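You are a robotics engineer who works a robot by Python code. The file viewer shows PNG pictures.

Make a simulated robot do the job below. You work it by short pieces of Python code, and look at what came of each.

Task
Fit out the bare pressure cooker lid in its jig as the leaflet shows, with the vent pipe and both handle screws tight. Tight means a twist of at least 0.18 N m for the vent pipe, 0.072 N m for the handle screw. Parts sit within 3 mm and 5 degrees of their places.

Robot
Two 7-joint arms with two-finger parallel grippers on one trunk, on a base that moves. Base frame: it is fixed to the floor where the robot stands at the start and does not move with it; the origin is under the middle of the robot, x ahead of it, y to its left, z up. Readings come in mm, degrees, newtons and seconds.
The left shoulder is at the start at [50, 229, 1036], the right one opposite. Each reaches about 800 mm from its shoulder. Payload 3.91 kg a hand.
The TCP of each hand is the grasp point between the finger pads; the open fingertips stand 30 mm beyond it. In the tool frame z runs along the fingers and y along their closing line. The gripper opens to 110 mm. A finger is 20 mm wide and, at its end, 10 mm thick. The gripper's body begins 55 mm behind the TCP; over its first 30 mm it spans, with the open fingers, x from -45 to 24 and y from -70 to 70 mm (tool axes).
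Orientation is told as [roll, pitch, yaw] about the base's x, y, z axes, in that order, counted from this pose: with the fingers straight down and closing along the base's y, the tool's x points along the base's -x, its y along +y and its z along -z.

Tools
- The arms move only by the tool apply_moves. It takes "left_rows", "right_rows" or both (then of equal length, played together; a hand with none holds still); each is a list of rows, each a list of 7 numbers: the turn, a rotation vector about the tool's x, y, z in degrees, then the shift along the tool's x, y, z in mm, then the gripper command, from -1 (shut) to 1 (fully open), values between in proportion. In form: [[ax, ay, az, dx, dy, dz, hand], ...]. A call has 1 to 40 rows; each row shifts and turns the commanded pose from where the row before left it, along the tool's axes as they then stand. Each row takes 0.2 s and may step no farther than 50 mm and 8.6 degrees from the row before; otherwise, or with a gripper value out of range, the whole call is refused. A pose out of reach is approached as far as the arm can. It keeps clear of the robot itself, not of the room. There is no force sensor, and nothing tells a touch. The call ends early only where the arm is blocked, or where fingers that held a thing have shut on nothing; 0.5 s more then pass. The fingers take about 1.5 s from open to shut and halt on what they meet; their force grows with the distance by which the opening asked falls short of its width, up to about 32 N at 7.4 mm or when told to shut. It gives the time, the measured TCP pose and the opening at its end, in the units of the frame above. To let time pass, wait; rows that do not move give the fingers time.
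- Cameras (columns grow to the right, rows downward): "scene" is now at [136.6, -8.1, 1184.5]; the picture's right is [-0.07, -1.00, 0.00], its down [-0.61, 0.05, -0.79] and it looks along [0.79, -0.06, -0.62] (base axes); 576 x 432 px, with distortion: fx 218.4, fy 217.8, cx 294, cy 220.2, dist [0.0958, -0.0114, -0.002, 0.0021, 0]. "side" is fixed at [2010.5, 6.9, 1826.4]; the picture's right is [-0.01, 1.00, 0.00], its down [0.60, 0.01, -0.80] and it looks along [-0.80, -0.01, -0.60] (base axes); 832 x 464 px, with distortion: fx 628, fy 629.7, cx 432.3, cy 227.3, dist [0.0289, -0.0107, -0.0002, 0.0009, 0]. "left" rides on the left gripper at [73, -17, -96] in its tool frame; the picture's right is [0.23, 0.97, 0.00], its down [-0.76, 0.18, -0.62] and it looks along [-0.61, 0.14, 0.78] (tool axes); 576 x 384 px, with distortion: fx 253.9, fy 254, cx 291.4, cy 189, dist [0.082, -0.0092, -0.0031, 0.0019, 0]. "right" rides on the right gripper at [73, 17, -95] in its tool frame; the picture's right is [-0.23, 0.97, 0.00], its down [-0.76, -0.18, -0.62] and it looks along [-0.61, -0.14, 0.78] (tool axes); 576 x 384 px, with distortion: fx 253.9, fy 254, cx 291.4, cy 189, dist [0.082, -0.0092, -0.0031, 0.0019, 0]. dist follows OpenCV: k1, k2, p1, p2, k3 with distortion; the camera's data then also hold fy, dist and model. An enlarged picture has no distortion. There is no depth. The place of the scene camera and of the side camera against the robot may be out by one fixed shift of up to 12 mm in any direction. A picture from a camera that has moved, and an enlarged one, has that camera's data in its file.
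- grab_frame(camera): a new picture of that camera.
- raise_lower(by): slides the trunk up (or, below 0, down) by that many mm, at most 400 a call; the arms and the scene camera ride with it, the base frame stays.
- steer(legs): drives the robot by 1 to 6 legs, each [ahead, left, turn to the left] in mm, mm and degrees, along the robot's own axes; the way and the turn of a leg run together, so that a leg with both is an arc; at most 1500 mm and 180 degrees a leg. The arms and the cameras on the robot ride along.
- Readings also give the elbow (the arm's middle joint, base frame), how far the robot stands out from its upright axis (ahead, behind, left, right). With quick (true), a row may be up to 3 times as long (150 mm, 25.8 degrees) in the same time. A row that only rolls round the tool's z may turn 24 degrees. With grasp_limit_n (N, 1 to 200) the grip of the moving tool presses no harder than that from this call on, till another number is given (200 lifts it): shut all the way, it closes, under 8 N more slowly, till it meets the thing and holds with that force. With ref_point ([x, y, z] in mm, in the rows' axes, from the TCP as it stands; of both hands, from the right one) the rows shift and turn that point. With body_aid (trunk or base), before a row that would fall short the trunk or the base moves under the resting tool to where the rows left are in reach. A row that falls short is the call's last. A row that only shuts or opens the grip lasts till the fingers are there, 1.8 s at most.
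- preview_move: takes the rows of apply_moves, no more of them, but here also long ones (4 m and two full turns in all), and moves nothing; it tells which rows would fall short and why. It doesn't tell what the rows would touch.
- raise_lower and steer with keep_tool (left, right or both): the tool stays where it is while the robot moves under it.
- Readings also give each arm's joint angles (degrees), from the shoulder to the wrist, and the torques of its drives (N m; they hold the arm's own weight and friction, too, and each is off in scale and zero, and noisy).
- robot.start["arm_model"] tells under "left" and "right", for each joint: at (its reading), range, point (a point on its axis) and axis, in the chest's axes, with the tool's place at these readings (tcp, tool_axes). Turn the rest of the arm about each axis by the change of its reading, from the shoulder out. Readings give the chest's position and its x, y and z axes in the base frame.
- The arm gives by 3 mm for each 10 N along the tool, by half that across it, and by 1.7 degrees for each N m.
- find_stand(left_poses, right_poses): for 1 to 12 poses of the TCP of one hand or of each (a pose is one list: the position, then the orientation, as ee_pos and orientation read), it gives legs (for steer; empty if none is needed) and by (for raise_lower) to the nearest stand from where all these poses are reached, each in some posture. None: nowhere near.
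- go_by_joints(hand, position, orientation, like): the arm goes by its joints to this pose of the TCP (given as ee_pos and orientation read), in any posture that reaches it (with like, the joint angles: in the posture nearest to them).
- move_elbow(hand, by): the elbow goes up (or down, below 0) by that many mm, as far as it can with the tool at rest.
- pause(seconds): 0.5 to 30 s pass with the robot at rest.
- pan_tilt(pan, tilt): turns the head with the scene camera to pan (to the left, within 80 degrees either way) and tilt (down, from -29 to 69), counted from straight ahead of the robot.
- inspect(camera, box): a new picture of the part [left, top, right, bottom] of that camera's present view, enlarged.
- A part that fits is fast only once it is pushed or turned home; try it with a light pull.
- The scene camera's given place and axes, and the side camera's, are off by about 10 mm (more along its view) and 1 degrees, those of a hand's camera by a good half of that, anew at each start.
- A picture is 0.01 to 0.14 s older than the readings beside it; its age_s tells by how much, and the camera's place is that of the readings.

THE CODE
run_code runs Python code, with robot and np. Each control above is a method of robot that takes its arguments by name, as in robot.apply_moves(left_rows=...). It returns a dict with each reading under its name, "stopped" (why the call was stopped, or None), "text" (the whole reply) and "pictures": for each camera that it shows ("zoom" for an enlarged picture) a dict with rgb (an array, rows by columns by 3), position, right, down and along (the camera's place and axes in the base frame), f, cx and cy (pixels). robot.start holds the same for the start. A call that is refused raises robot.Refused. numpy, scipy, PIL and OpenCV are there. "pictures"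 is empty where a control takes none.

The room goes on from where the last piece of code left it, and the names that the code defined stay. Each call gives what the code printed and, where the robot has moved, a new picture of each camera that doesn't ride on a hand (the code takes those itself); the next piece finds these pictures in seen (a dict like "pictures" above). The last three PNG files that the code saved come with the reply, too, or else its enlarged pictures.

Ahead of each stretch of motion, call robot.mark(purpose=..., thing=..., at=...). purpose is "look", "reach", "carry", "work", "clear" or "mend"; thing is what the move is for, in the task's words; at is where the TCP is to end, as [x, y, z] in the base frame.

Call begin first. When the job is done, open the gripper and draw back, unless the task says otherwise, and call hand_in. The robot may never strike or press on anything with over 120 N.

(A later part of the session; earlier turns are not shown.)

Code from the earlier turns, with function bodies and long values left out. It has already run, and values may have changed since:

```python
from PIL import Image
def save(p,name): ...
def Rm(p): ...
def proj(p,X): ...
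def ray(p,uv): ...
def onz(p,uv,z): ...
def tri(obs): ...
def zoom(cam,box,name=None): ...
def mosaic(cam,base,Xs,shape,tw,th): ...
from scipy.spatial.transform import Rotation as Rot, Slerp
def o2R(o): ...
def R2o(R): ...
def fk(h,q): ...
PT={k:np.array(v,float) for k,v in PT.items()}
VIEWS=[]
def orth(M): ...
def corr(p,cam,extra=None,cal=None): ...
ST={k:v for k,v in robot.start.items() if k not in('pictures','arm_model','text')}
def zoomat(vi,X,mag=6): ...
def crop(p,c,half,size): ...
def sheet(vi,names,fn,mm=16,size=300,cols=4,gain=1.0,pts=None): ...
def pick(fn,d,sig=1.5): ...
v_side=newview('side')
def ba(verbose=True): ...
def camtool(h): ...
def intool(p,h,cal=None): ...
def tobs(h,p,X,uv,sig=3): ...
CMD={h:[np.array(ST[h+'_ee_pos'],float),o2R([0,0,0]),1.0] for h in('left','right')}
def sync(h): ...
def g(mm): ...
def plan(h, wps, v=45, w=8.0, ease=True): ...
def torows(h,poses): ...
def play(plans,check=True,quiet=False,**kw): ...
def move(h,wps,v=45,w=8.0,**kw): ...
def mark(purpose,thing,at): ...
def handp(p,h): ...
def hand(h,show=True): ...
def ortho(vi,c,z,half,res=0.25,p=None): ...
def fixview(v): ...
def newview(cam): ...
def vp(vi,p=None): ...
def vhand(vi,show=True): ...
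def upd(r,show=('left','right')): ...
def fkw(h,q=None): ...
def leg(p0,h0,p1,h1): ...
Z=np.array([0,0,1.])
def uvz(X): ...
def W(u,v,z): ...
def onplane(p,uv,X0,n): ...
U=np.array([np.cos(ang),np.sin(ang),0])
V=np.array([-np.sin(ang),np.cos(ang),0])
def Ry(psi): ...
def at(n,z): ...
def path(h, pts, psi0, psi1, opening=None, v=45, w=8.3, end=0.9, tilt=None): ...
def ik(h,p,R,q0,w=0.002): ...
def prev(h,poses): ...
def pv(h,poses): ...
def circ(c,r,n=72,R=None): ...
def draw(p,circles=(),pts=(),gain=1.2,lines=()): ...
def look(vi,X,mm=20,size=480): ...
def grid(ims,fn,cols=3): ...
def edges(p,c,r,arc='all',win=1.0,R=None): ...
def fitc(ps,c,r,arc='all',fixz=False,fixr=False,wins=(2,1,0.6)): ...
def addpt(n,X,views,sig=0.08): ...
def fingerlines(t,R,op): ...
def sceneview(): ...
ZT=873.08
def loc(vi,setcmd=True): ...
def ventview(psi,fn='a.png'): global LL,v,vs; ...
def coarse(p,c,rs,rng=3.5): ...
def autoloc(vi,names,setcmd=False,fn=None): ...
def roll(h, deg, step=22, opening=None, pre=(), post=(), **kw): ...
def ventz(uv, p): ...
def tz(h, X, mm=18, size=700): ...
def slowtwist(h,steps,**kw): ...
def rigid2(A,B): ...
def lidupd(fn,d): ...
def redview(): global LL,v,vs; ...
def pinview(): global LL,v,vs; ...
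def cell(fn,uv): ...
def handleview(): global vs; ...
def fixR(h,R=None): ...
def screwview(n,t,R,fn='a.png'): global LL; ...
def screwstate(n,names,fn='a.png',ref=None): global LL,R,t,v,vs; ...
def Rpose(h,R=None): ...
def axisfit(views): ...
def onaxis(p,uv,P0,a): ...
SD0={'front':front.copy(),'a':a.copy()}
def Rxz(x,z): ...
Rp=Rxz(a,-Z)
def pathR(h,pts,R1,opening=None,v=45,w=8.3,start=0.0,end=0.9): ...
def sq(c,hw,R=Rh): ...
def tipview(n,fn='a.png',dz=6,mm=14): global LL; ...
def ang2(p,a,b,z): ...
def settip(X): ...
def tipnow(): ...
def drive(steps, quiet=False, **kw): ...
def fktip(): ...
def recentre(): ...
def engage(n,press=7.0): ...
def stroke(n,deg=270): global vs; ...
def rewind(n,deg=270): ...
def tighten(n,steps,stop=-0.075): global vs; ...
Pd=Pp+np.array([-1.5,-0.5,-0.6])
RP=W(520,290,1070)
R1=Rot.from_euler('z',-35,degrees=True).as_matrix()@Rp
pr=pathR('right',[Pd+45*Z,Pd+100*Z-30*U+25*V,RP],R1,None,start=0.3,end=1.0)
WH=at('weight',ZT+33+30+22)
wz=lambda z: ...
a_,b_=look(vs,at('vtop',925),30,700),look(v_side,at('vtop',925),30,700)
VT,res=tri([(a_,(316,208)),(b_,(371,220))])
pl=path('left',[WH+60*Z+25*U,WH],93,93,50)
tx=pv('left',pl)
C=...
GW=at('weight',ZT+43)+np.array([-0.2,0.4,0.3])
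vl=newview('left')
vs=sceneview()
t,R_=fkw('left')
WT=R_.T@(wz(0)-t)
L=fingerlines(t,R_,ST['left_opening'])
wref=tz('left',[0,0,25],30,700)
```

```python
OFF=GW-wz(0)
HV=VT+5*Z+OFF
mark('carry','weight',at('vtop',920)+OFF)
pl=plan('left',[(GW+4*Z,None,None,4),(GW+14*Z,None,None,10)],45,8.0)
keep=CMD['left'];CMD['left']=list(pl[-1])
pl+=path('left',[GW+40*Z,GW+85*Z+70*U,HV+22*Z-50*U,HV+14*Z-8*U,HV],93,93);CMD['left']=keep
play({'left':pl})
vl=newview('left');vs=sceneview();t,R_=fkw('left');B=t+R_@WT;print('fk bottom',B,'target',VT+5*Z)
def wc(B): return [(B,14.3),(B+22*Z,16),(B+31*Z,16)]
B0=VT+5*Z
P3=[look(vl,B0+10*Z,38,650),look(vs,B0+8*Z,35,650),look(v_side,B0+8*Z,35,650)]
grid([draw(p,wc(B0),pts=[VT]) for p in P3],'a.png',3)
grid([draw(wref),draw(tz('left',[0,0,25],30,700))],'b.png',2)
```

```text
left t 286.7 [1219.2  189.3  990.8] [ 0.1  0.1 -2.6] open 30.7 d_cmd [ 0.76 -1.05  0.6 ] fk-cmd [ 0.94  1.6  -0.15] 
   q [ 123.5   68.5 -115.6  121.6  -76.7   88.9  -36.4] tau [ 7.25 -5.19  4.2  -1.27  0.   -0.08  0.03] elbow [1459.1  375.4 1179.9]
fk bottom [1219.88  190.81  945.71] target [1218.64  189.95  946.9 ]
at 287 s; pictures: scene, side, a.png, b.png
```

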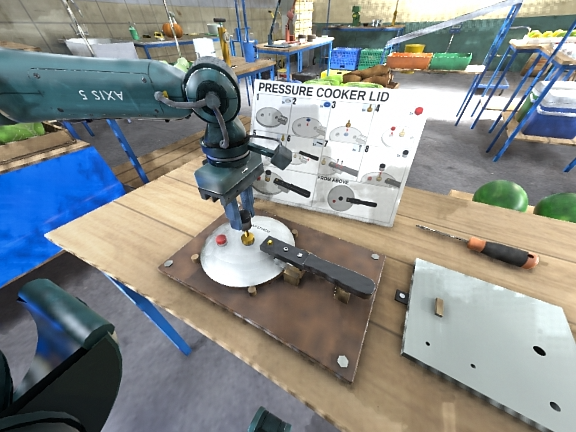

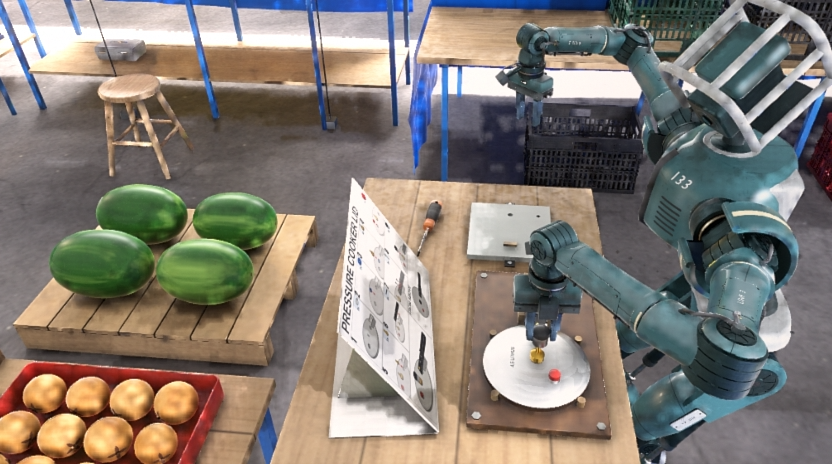

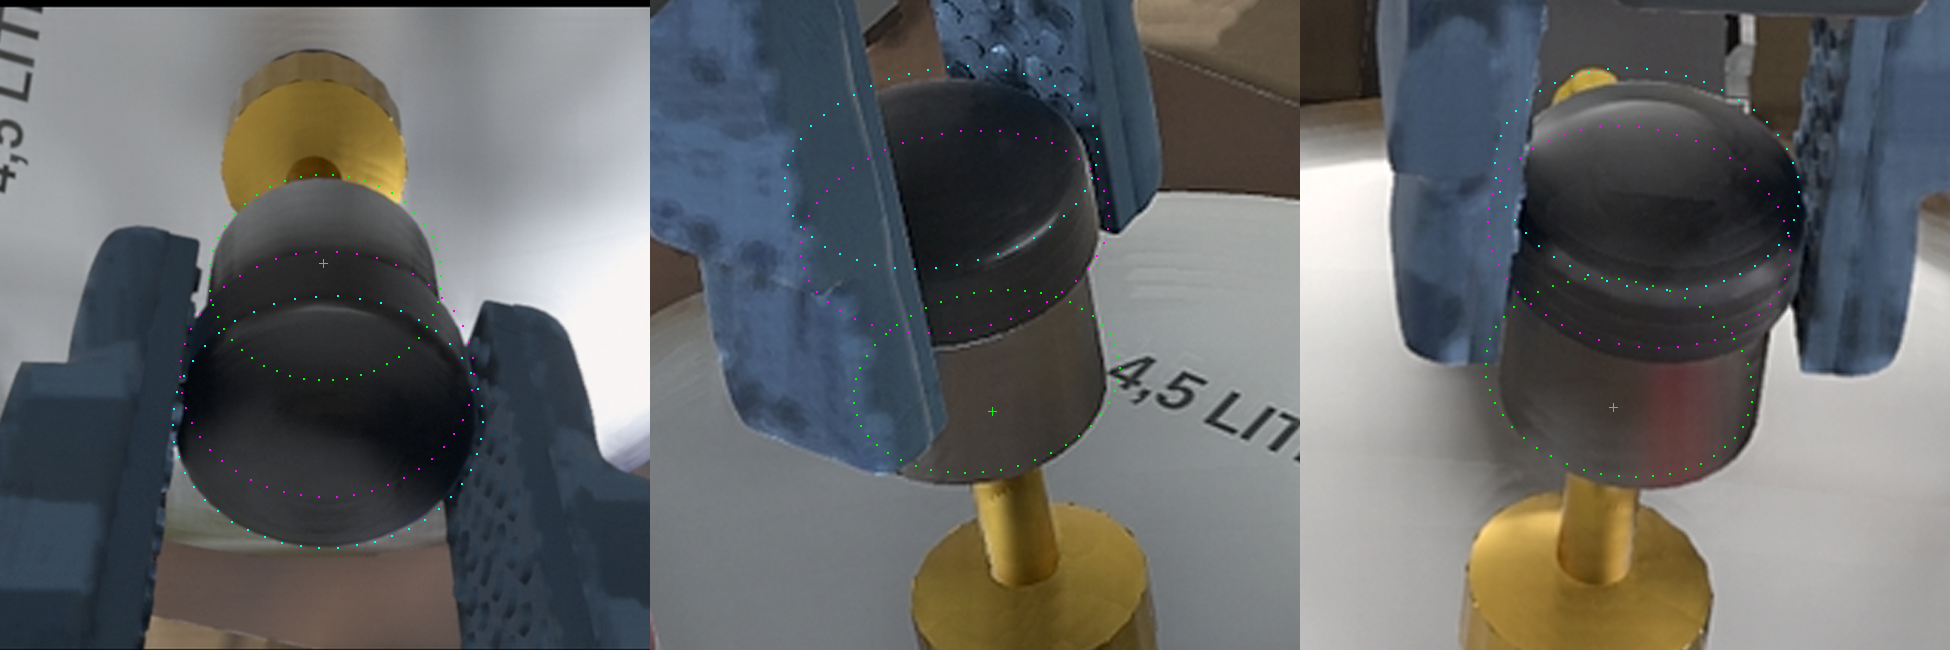

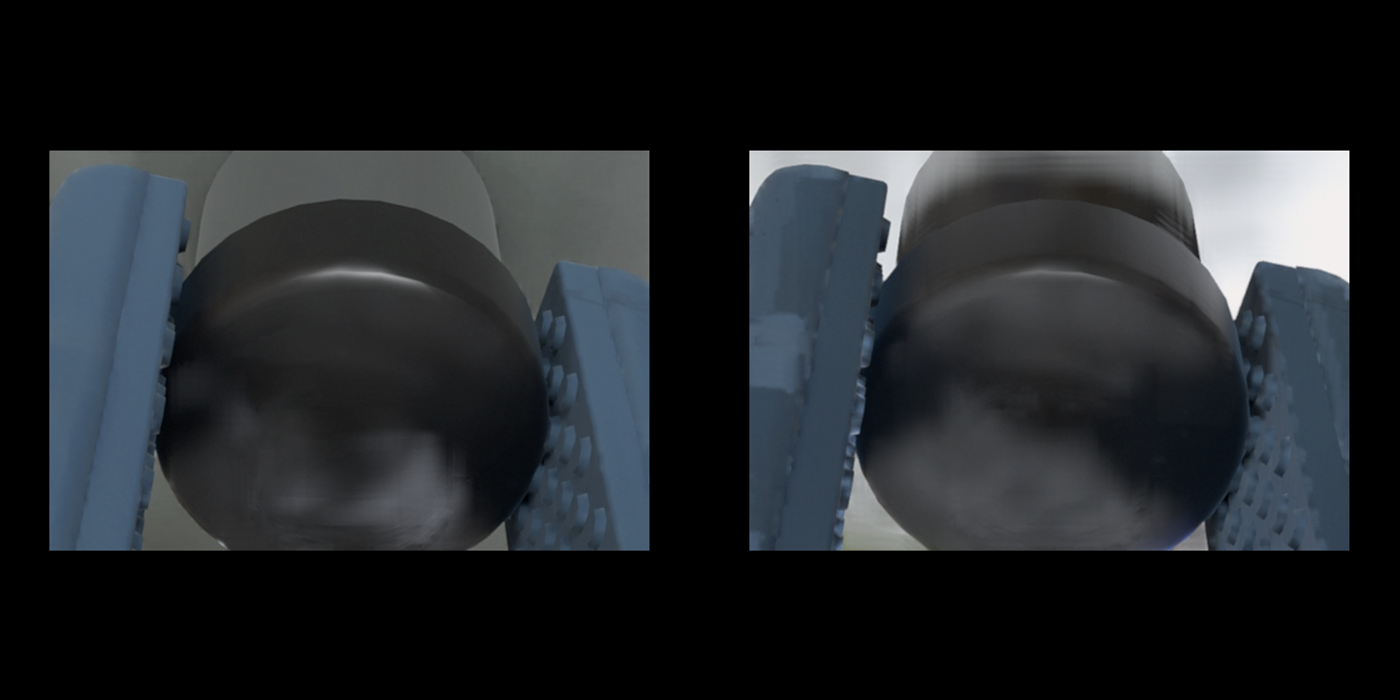

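```python
Bq=np.array([1219.7,191.1,946.2])
Q=[look(vs,Bq,20,900),look(v_side,Bq,20,900)]
grid([draw(p,[(Bq,14.2),(Bq+22*Z,16),(at('vtop',918),4)]) for p in Q],'a.png',2)
```

```text
at 287 s; pictures: a.png
```

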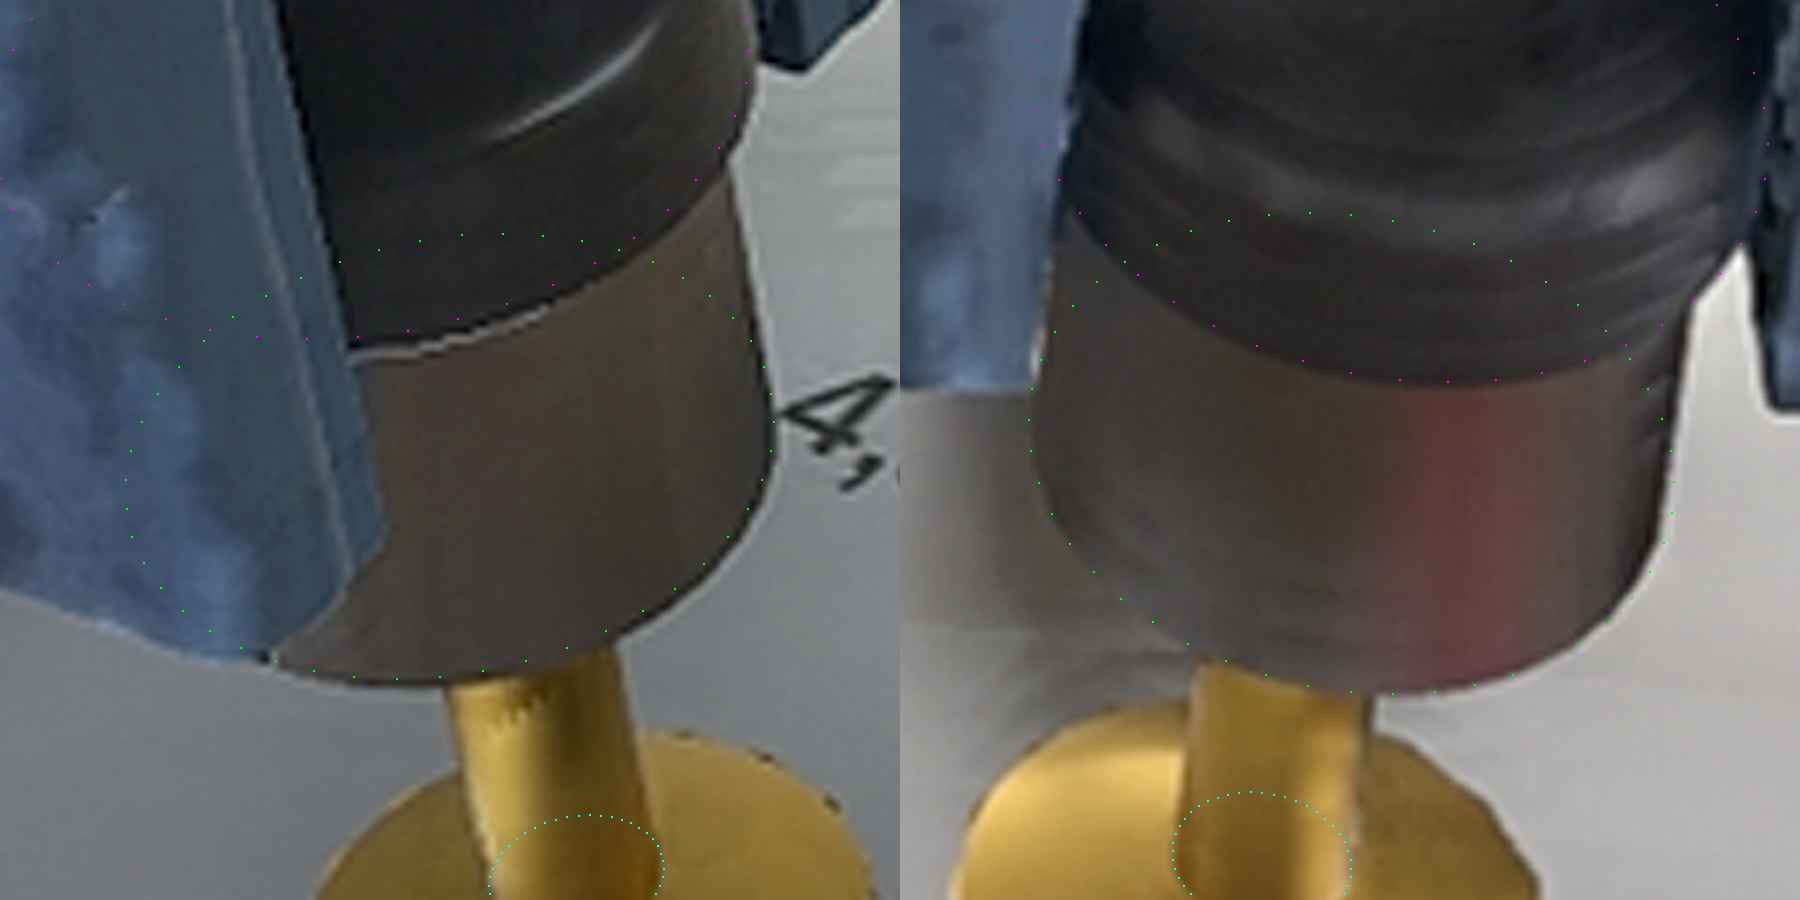

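```python
Bq=np.array([1219.4,191.1,945.8]);OFF=CMD['left'][0]-Bq
tau0=np.array(ST['left_joint torques'])
move('left',[(at('vtop',943)+OFF,None,None,1.6),(at('vtop',934)+OFF,None,None,2.3)])
print('dtau',np.array(ST['left_joint torques'])-tau0)
vs=sceneview();B0=at('vtop',934)
grid([draw(look(v_,B0+4*Z,35,800),wc(B0)+[(at('vtop',914),13.3)]) for v_ in (vs,v_side)],'a.png',2)
```

```text
left t 288.2 [1219.1  189.2  977.4] [ 0.1  0.1 -2.5] open 30.7 d_cmd [ 1.43 -0.01 -1.  ] fk-cmd [ 0.44  1.44 -0.34] 
   q [ 121.9   68.3 -116.2  121.8  -78.2   87.3  -36.1] tau [ 7.37 -4.44  4.24 -1.18 -0.01 -0.11  0.02] elbow [1456.1  370.1 1178.4]
dtau [ 0.12  0.75  0.04  0.09 -0.01 -0.03 -0.01]
at 288 s; pictures: scene, side, a.png
```

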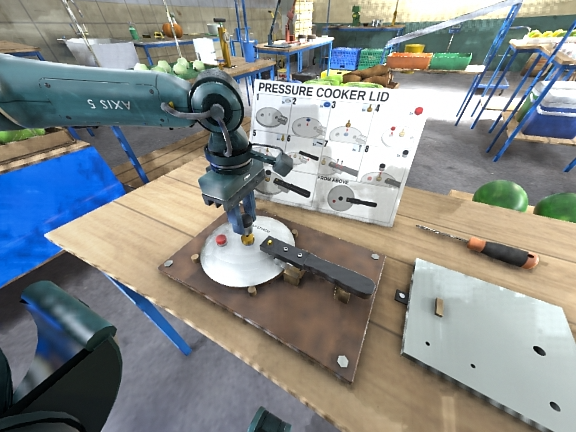

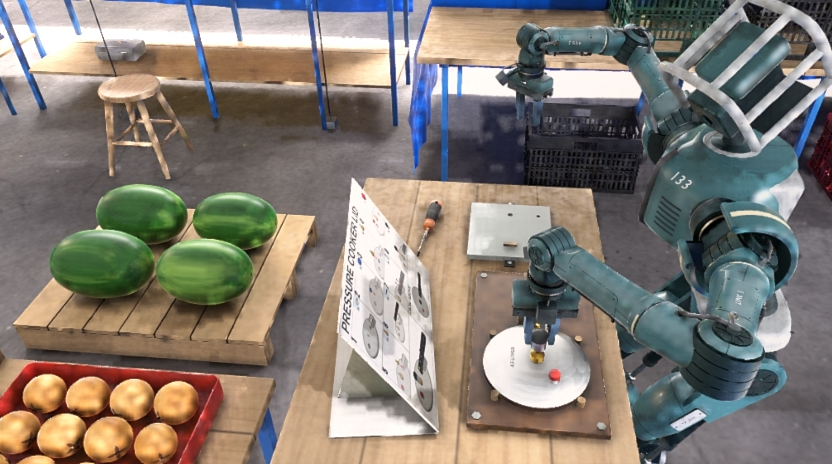

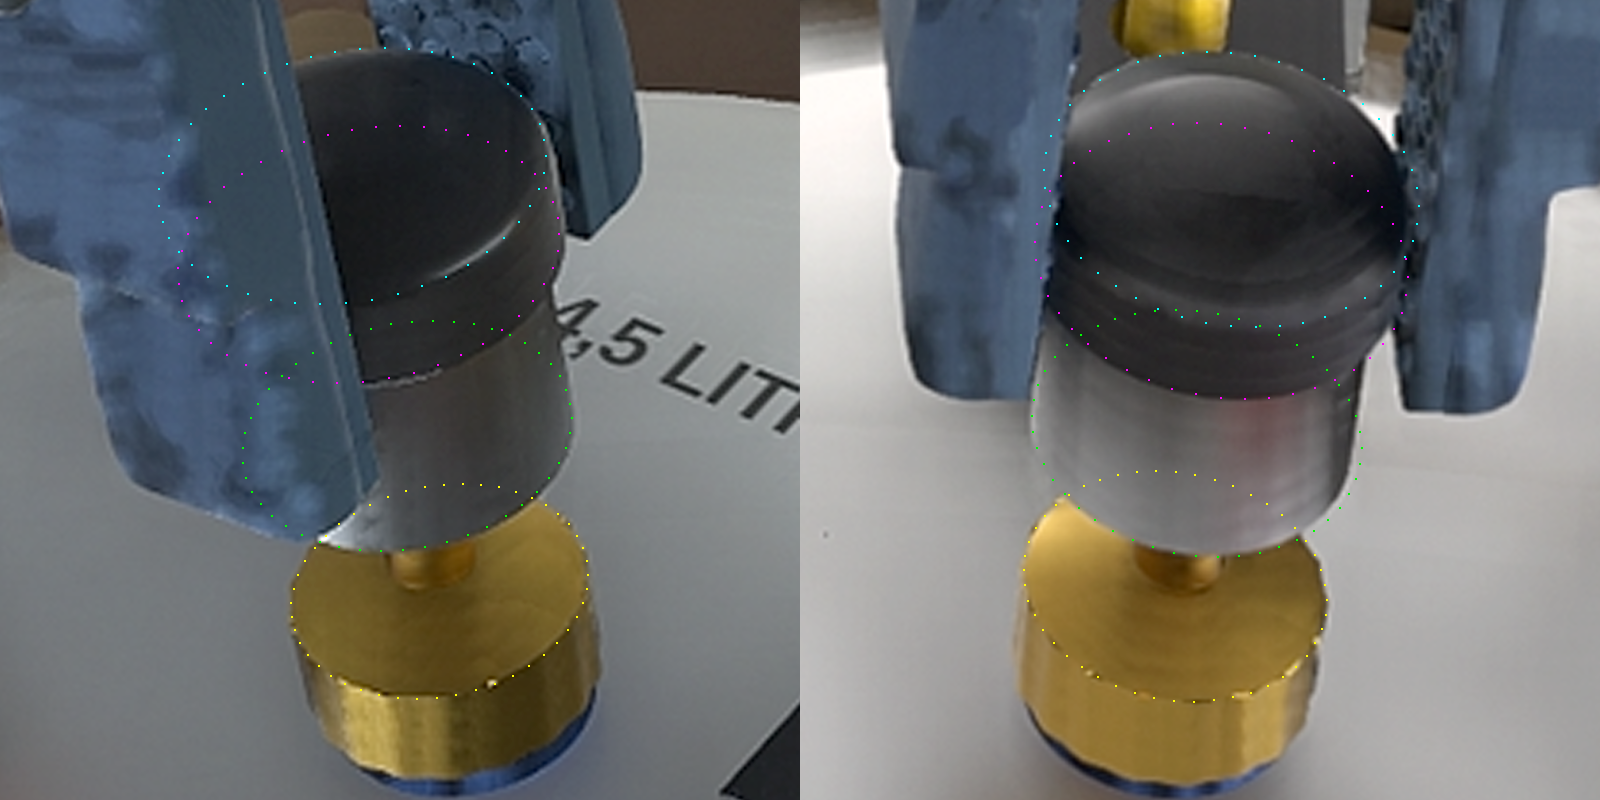

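```python
move('left',[(at('vtop',923)+OFF,None,None,2.3)])
print('dtau',np.array(ST['left_joint torques'])-tau0)
vs=sceneview();B0=at('vtop',923)
grid([draw(look(v_,B0+8*Z,35,800),wc(B0)+[(at('vtop',914),13.3)]) for v_ in (vs,v_side)],'a.png',2)
z=robot.inspect(camera='scene',box=[240,150,330,217])['pictures']['zoom'];z2=robot.inspect(camera='scene',box=[340,135,430,202])['pictures']['zoom']
grid([Image.fromarray(x['rgb']).resize((960,720),Image.LANCZOS) for x in (z,z2)],'b.png',2)
```

```text
left t 289.5 [1218.7  188.8  967.1] [ 0.   0.1 -2.5] open 30.7 d_cmd [ 1.03 -0.41 -0.3 ] fk-cmd [0.3  1.11 0.18] 
   q [ 122.4   68.  -118.9  122.1  -79.2   85.2  -36.1] tau [ 7.21 -4.98  4.09 -1.4   0.01 -0.11  0.02] elbow [1457.8  370.7 1176.4]
dtau [-0.04  0.21 -0.11 -0.13  0.01 -0.03 -0.01]
at 290 s; pictures: scene, side, a.png, b.png
```

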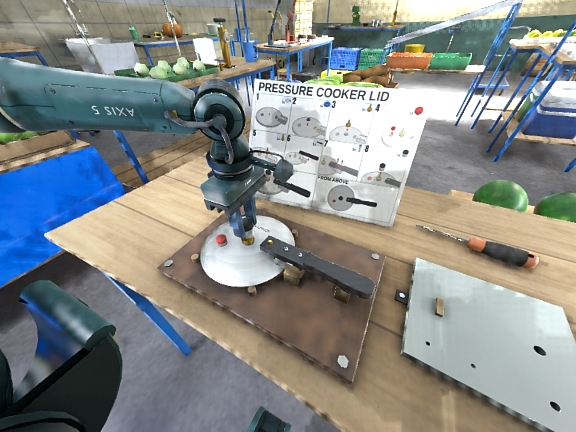

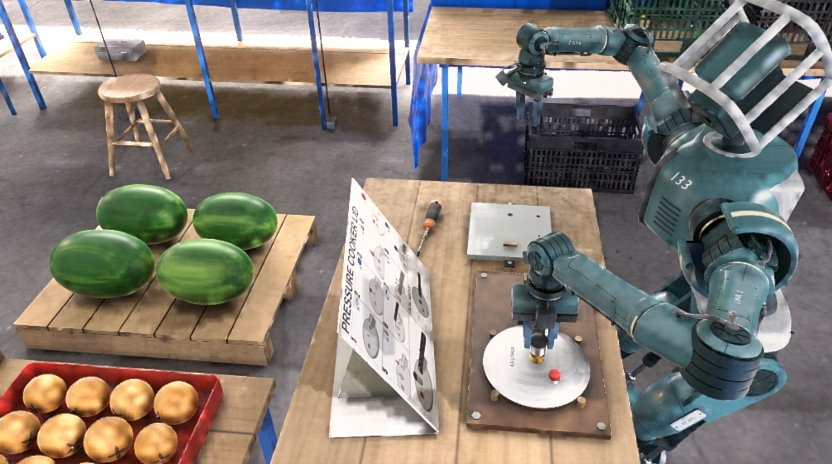

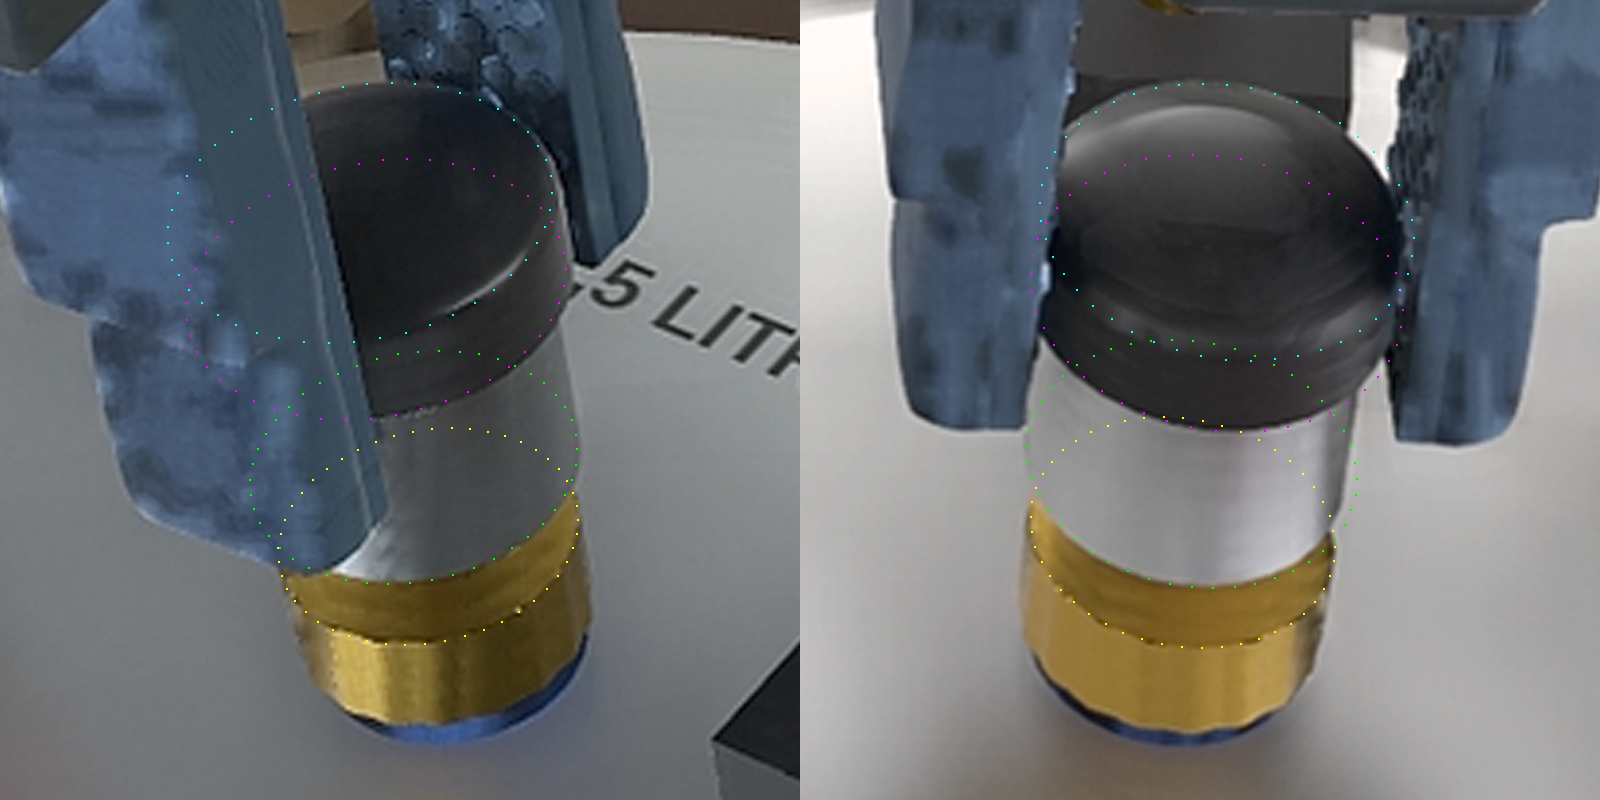

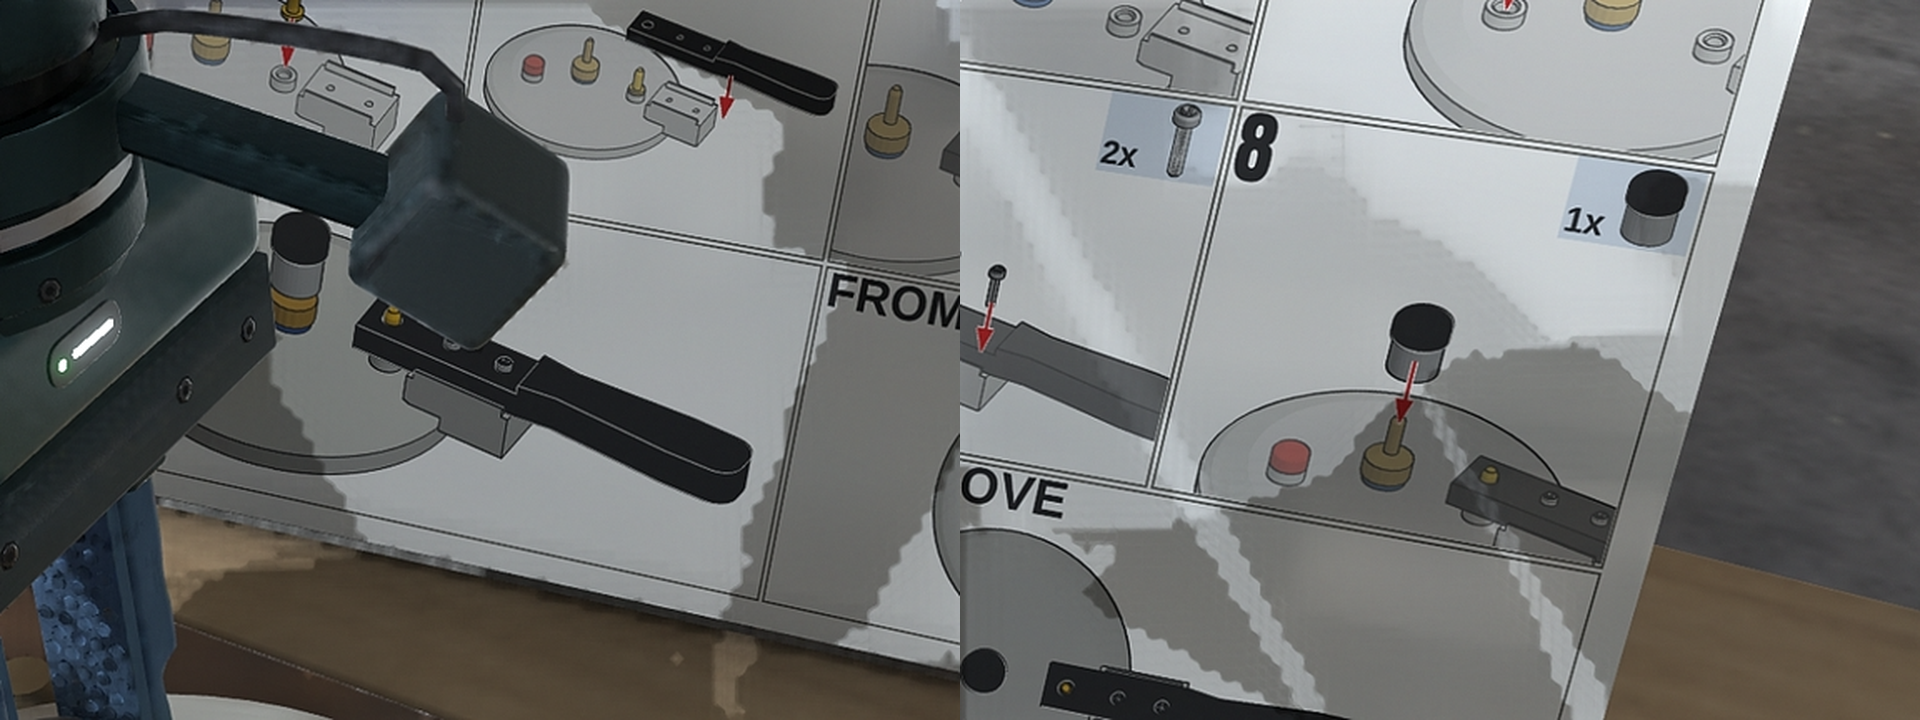

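```python
mark('work','weight',at('vtop',919)+OFF)
move('left',[(at('vtop',918.5)+OFF,None,None,1.2)])
print('dtau',np.array(ST['left_joint torques'])-tau0)
vs=sceneview();B0=at('vtop',922)
grid([draw(look(v_,B0+8*Z,35,800),wc(B0)+[(at('vtop',914),13.3)]) for v_ in (vs,v_side)],'a.png',2)
z=robot.inspect(camera='scene',box=[220,140,316,212])['pictures']['zoom'];im=Image.fromarray(z['rgb']);w_,h_=im.size
im.crop((w_//2-60,h_//2-60,w_//2+60,h_//2+60)).resize((840,840),Image.LANCZOS).save('b.png')
```

```text
left t 290.4 [1218.7  188.9  966.6] [ 0.   0.2 -2.5] open 30.7 d_cmd [ 1.03 -0.31  3.7 ] fk-cmd [0.56 0.7  3.98] 
   q [ 122.2   68.1 -118.8  122.1  -79.4   85.1  -36.1] tau [ 4.85 -5.1   2.86 -0.82 -0.06 -0.42  0.02] elbow [1457.8  370.7 1176.4]
dtau [-2.4   0.09 -1.34  0.45 -0.06 -0.34 -0.01]
at 290 s; pictures: scene, side, a.png, b.png
```

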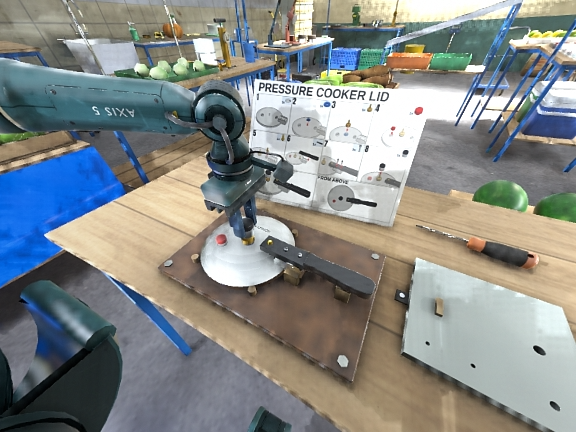

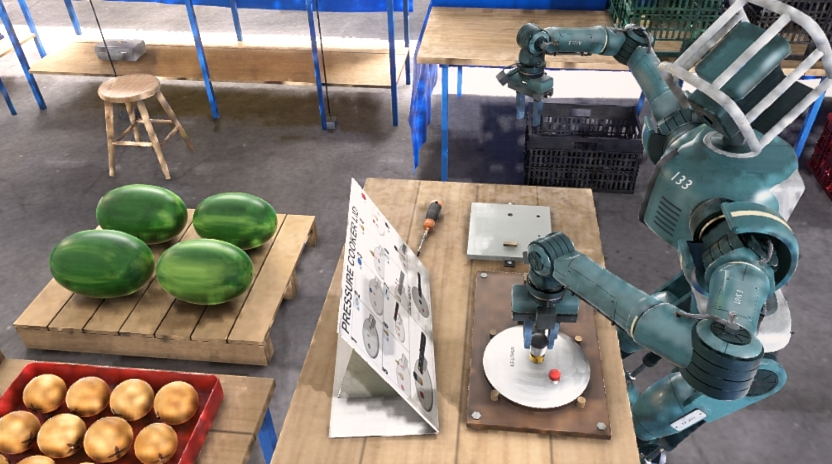

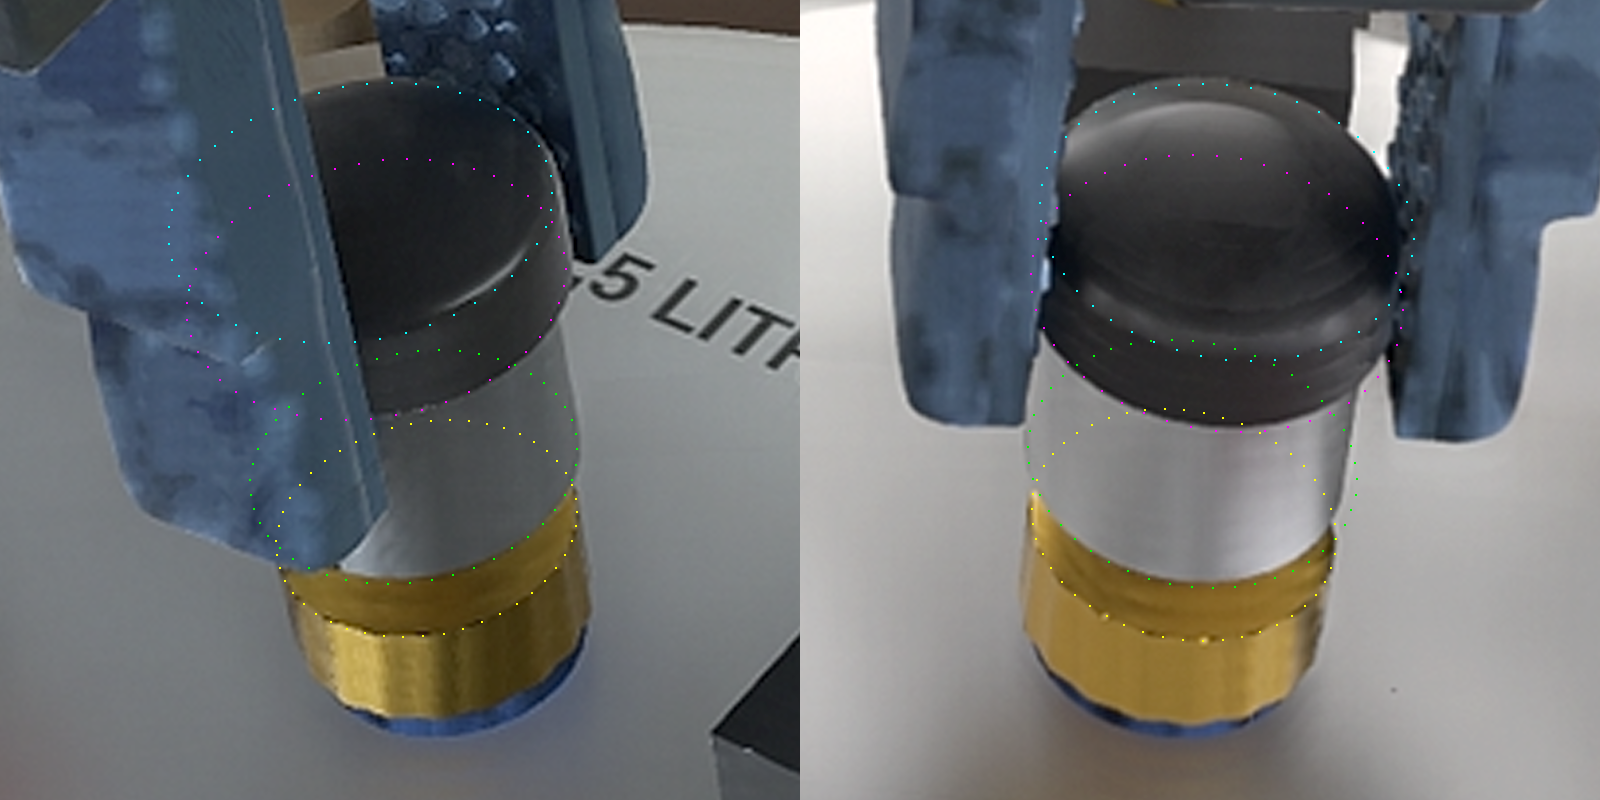

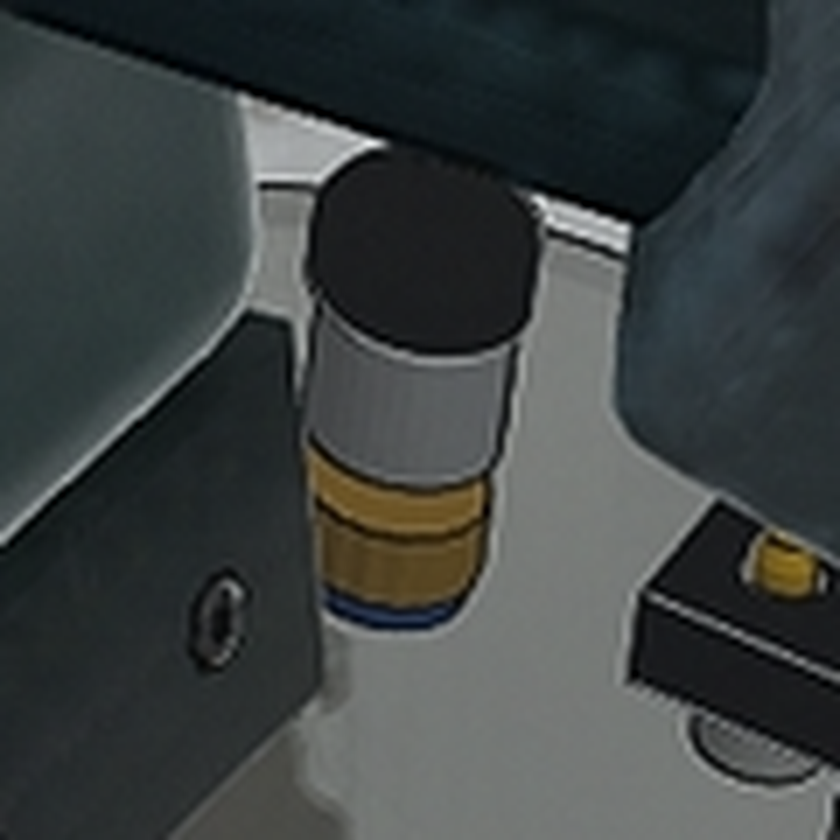

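```python
prev=[look(v_,B0+8*Z,35,800) for v_ in (vs,v_side)]
move('left',[(at('vtop',914.5)+OFF,None,None,2)])
print('dtau',np.array(ST['left_joint torques'])-tau0)
vs=sceneview()
grid([draw(look(v_,B0+8*Z,35,800),wc(B0)+[(at('vtop',914),13.3)]) for v_ in (vs,v_side)],'a.png',2)
```

```text
left t 291.0 [1218.9  189.2  967.2] [-0.1  0.1 -2.5] open 30.7 d_cmd [ 1.23 -0.01  8.3 ] fk-cmd [0.34 0.17 7.48] 
   q [ 122.1   68.  -118.8  122.1  -79.6   85.   -36. ] tau [ 2.55 -5.43  1.36 -0.09 -0.02 -0.83  0.02] elbow [1457.8  370.7 1176.4]
dtau [-4.7  -0.24 -2.84  1.18 -0.02 -0.75 -0.01]
at 291 s; pictures: scene, side, a.png
```

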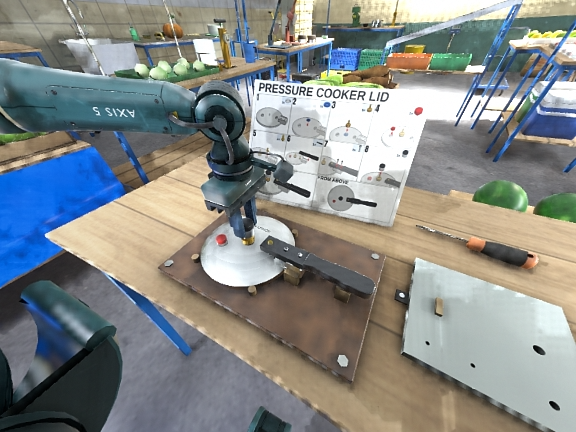

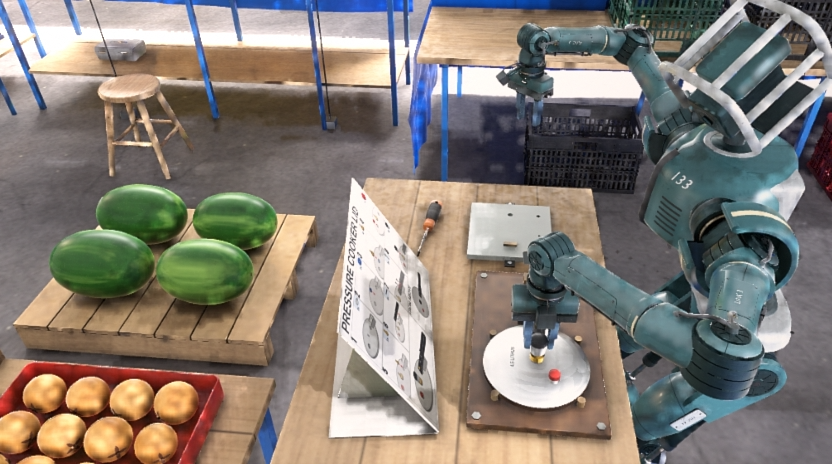

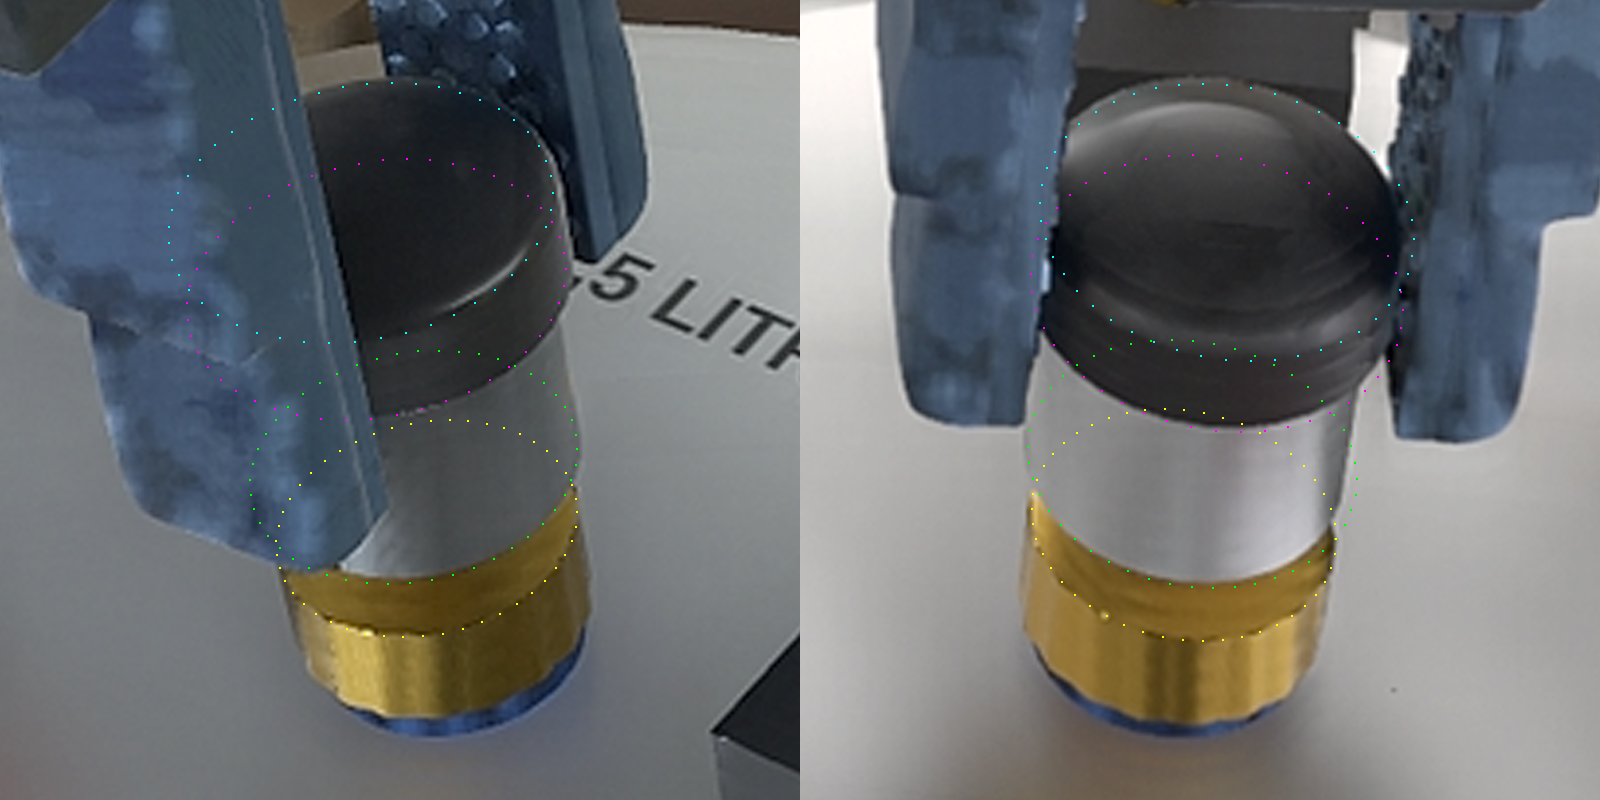

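```python
P0=at('vtop',922.2)+OFF
END=P0+150*Z+70*U+50*V
mark('clear','weight',END)
pl=plan('left',[(P0,None,None,4),(None,None,56)],45,8.0)
keep=CMD['left'];CMD['left']=list(pl[-1])
pl+=path('left',[P0+50*Z,END],93,93,56);CMD['left']=keep
play({'left':pl})
vs=sceneview();B0=at('vtop',922.4)
grid([draw(look(v_,B0+8*Z,35,800),wc(B0)+[(at('vtop',914),13.3)]) for v_ in (vs,v_side)],'a.png',2)
grid([draw(look(vs,at('ptop',910)-10*U,200,950)),draw(look(v_side,at('ptop',910),170,950))],'b.png',2)
L=[(SD0['front']-100*SD0['a'],SD0['front']+100*SD0['a'])]
z=robot.inspect(camera='scene',box=[235,75,440,229])['pictures']['zoom']
grid([Image.fromarray(z['rgb']).resize((1000,750),Image.LANCZOS),draw(look(vs,SD0['front'],130,750),lines=L)],'c.png',2)
```

```text
left t 294.3 [1294.   232.4 1117.1] [ 0.   0.2 -2.5] open 55.5 d_cmd [1.8  0.23 0.5 ] fk-cmd [ 1.06  1.36 -1.04] 
   q [ 139.6   78.2 -106.3  116.3  -65.6  114.1  -44.8] tau [ 5.13 -9.36  3.54 -2.52  0.06  0.07  0.03] elbow [1482.9  429.6 1175.4]
at 294 s; pictures: scene, side, a.png, b.png, c.png
```

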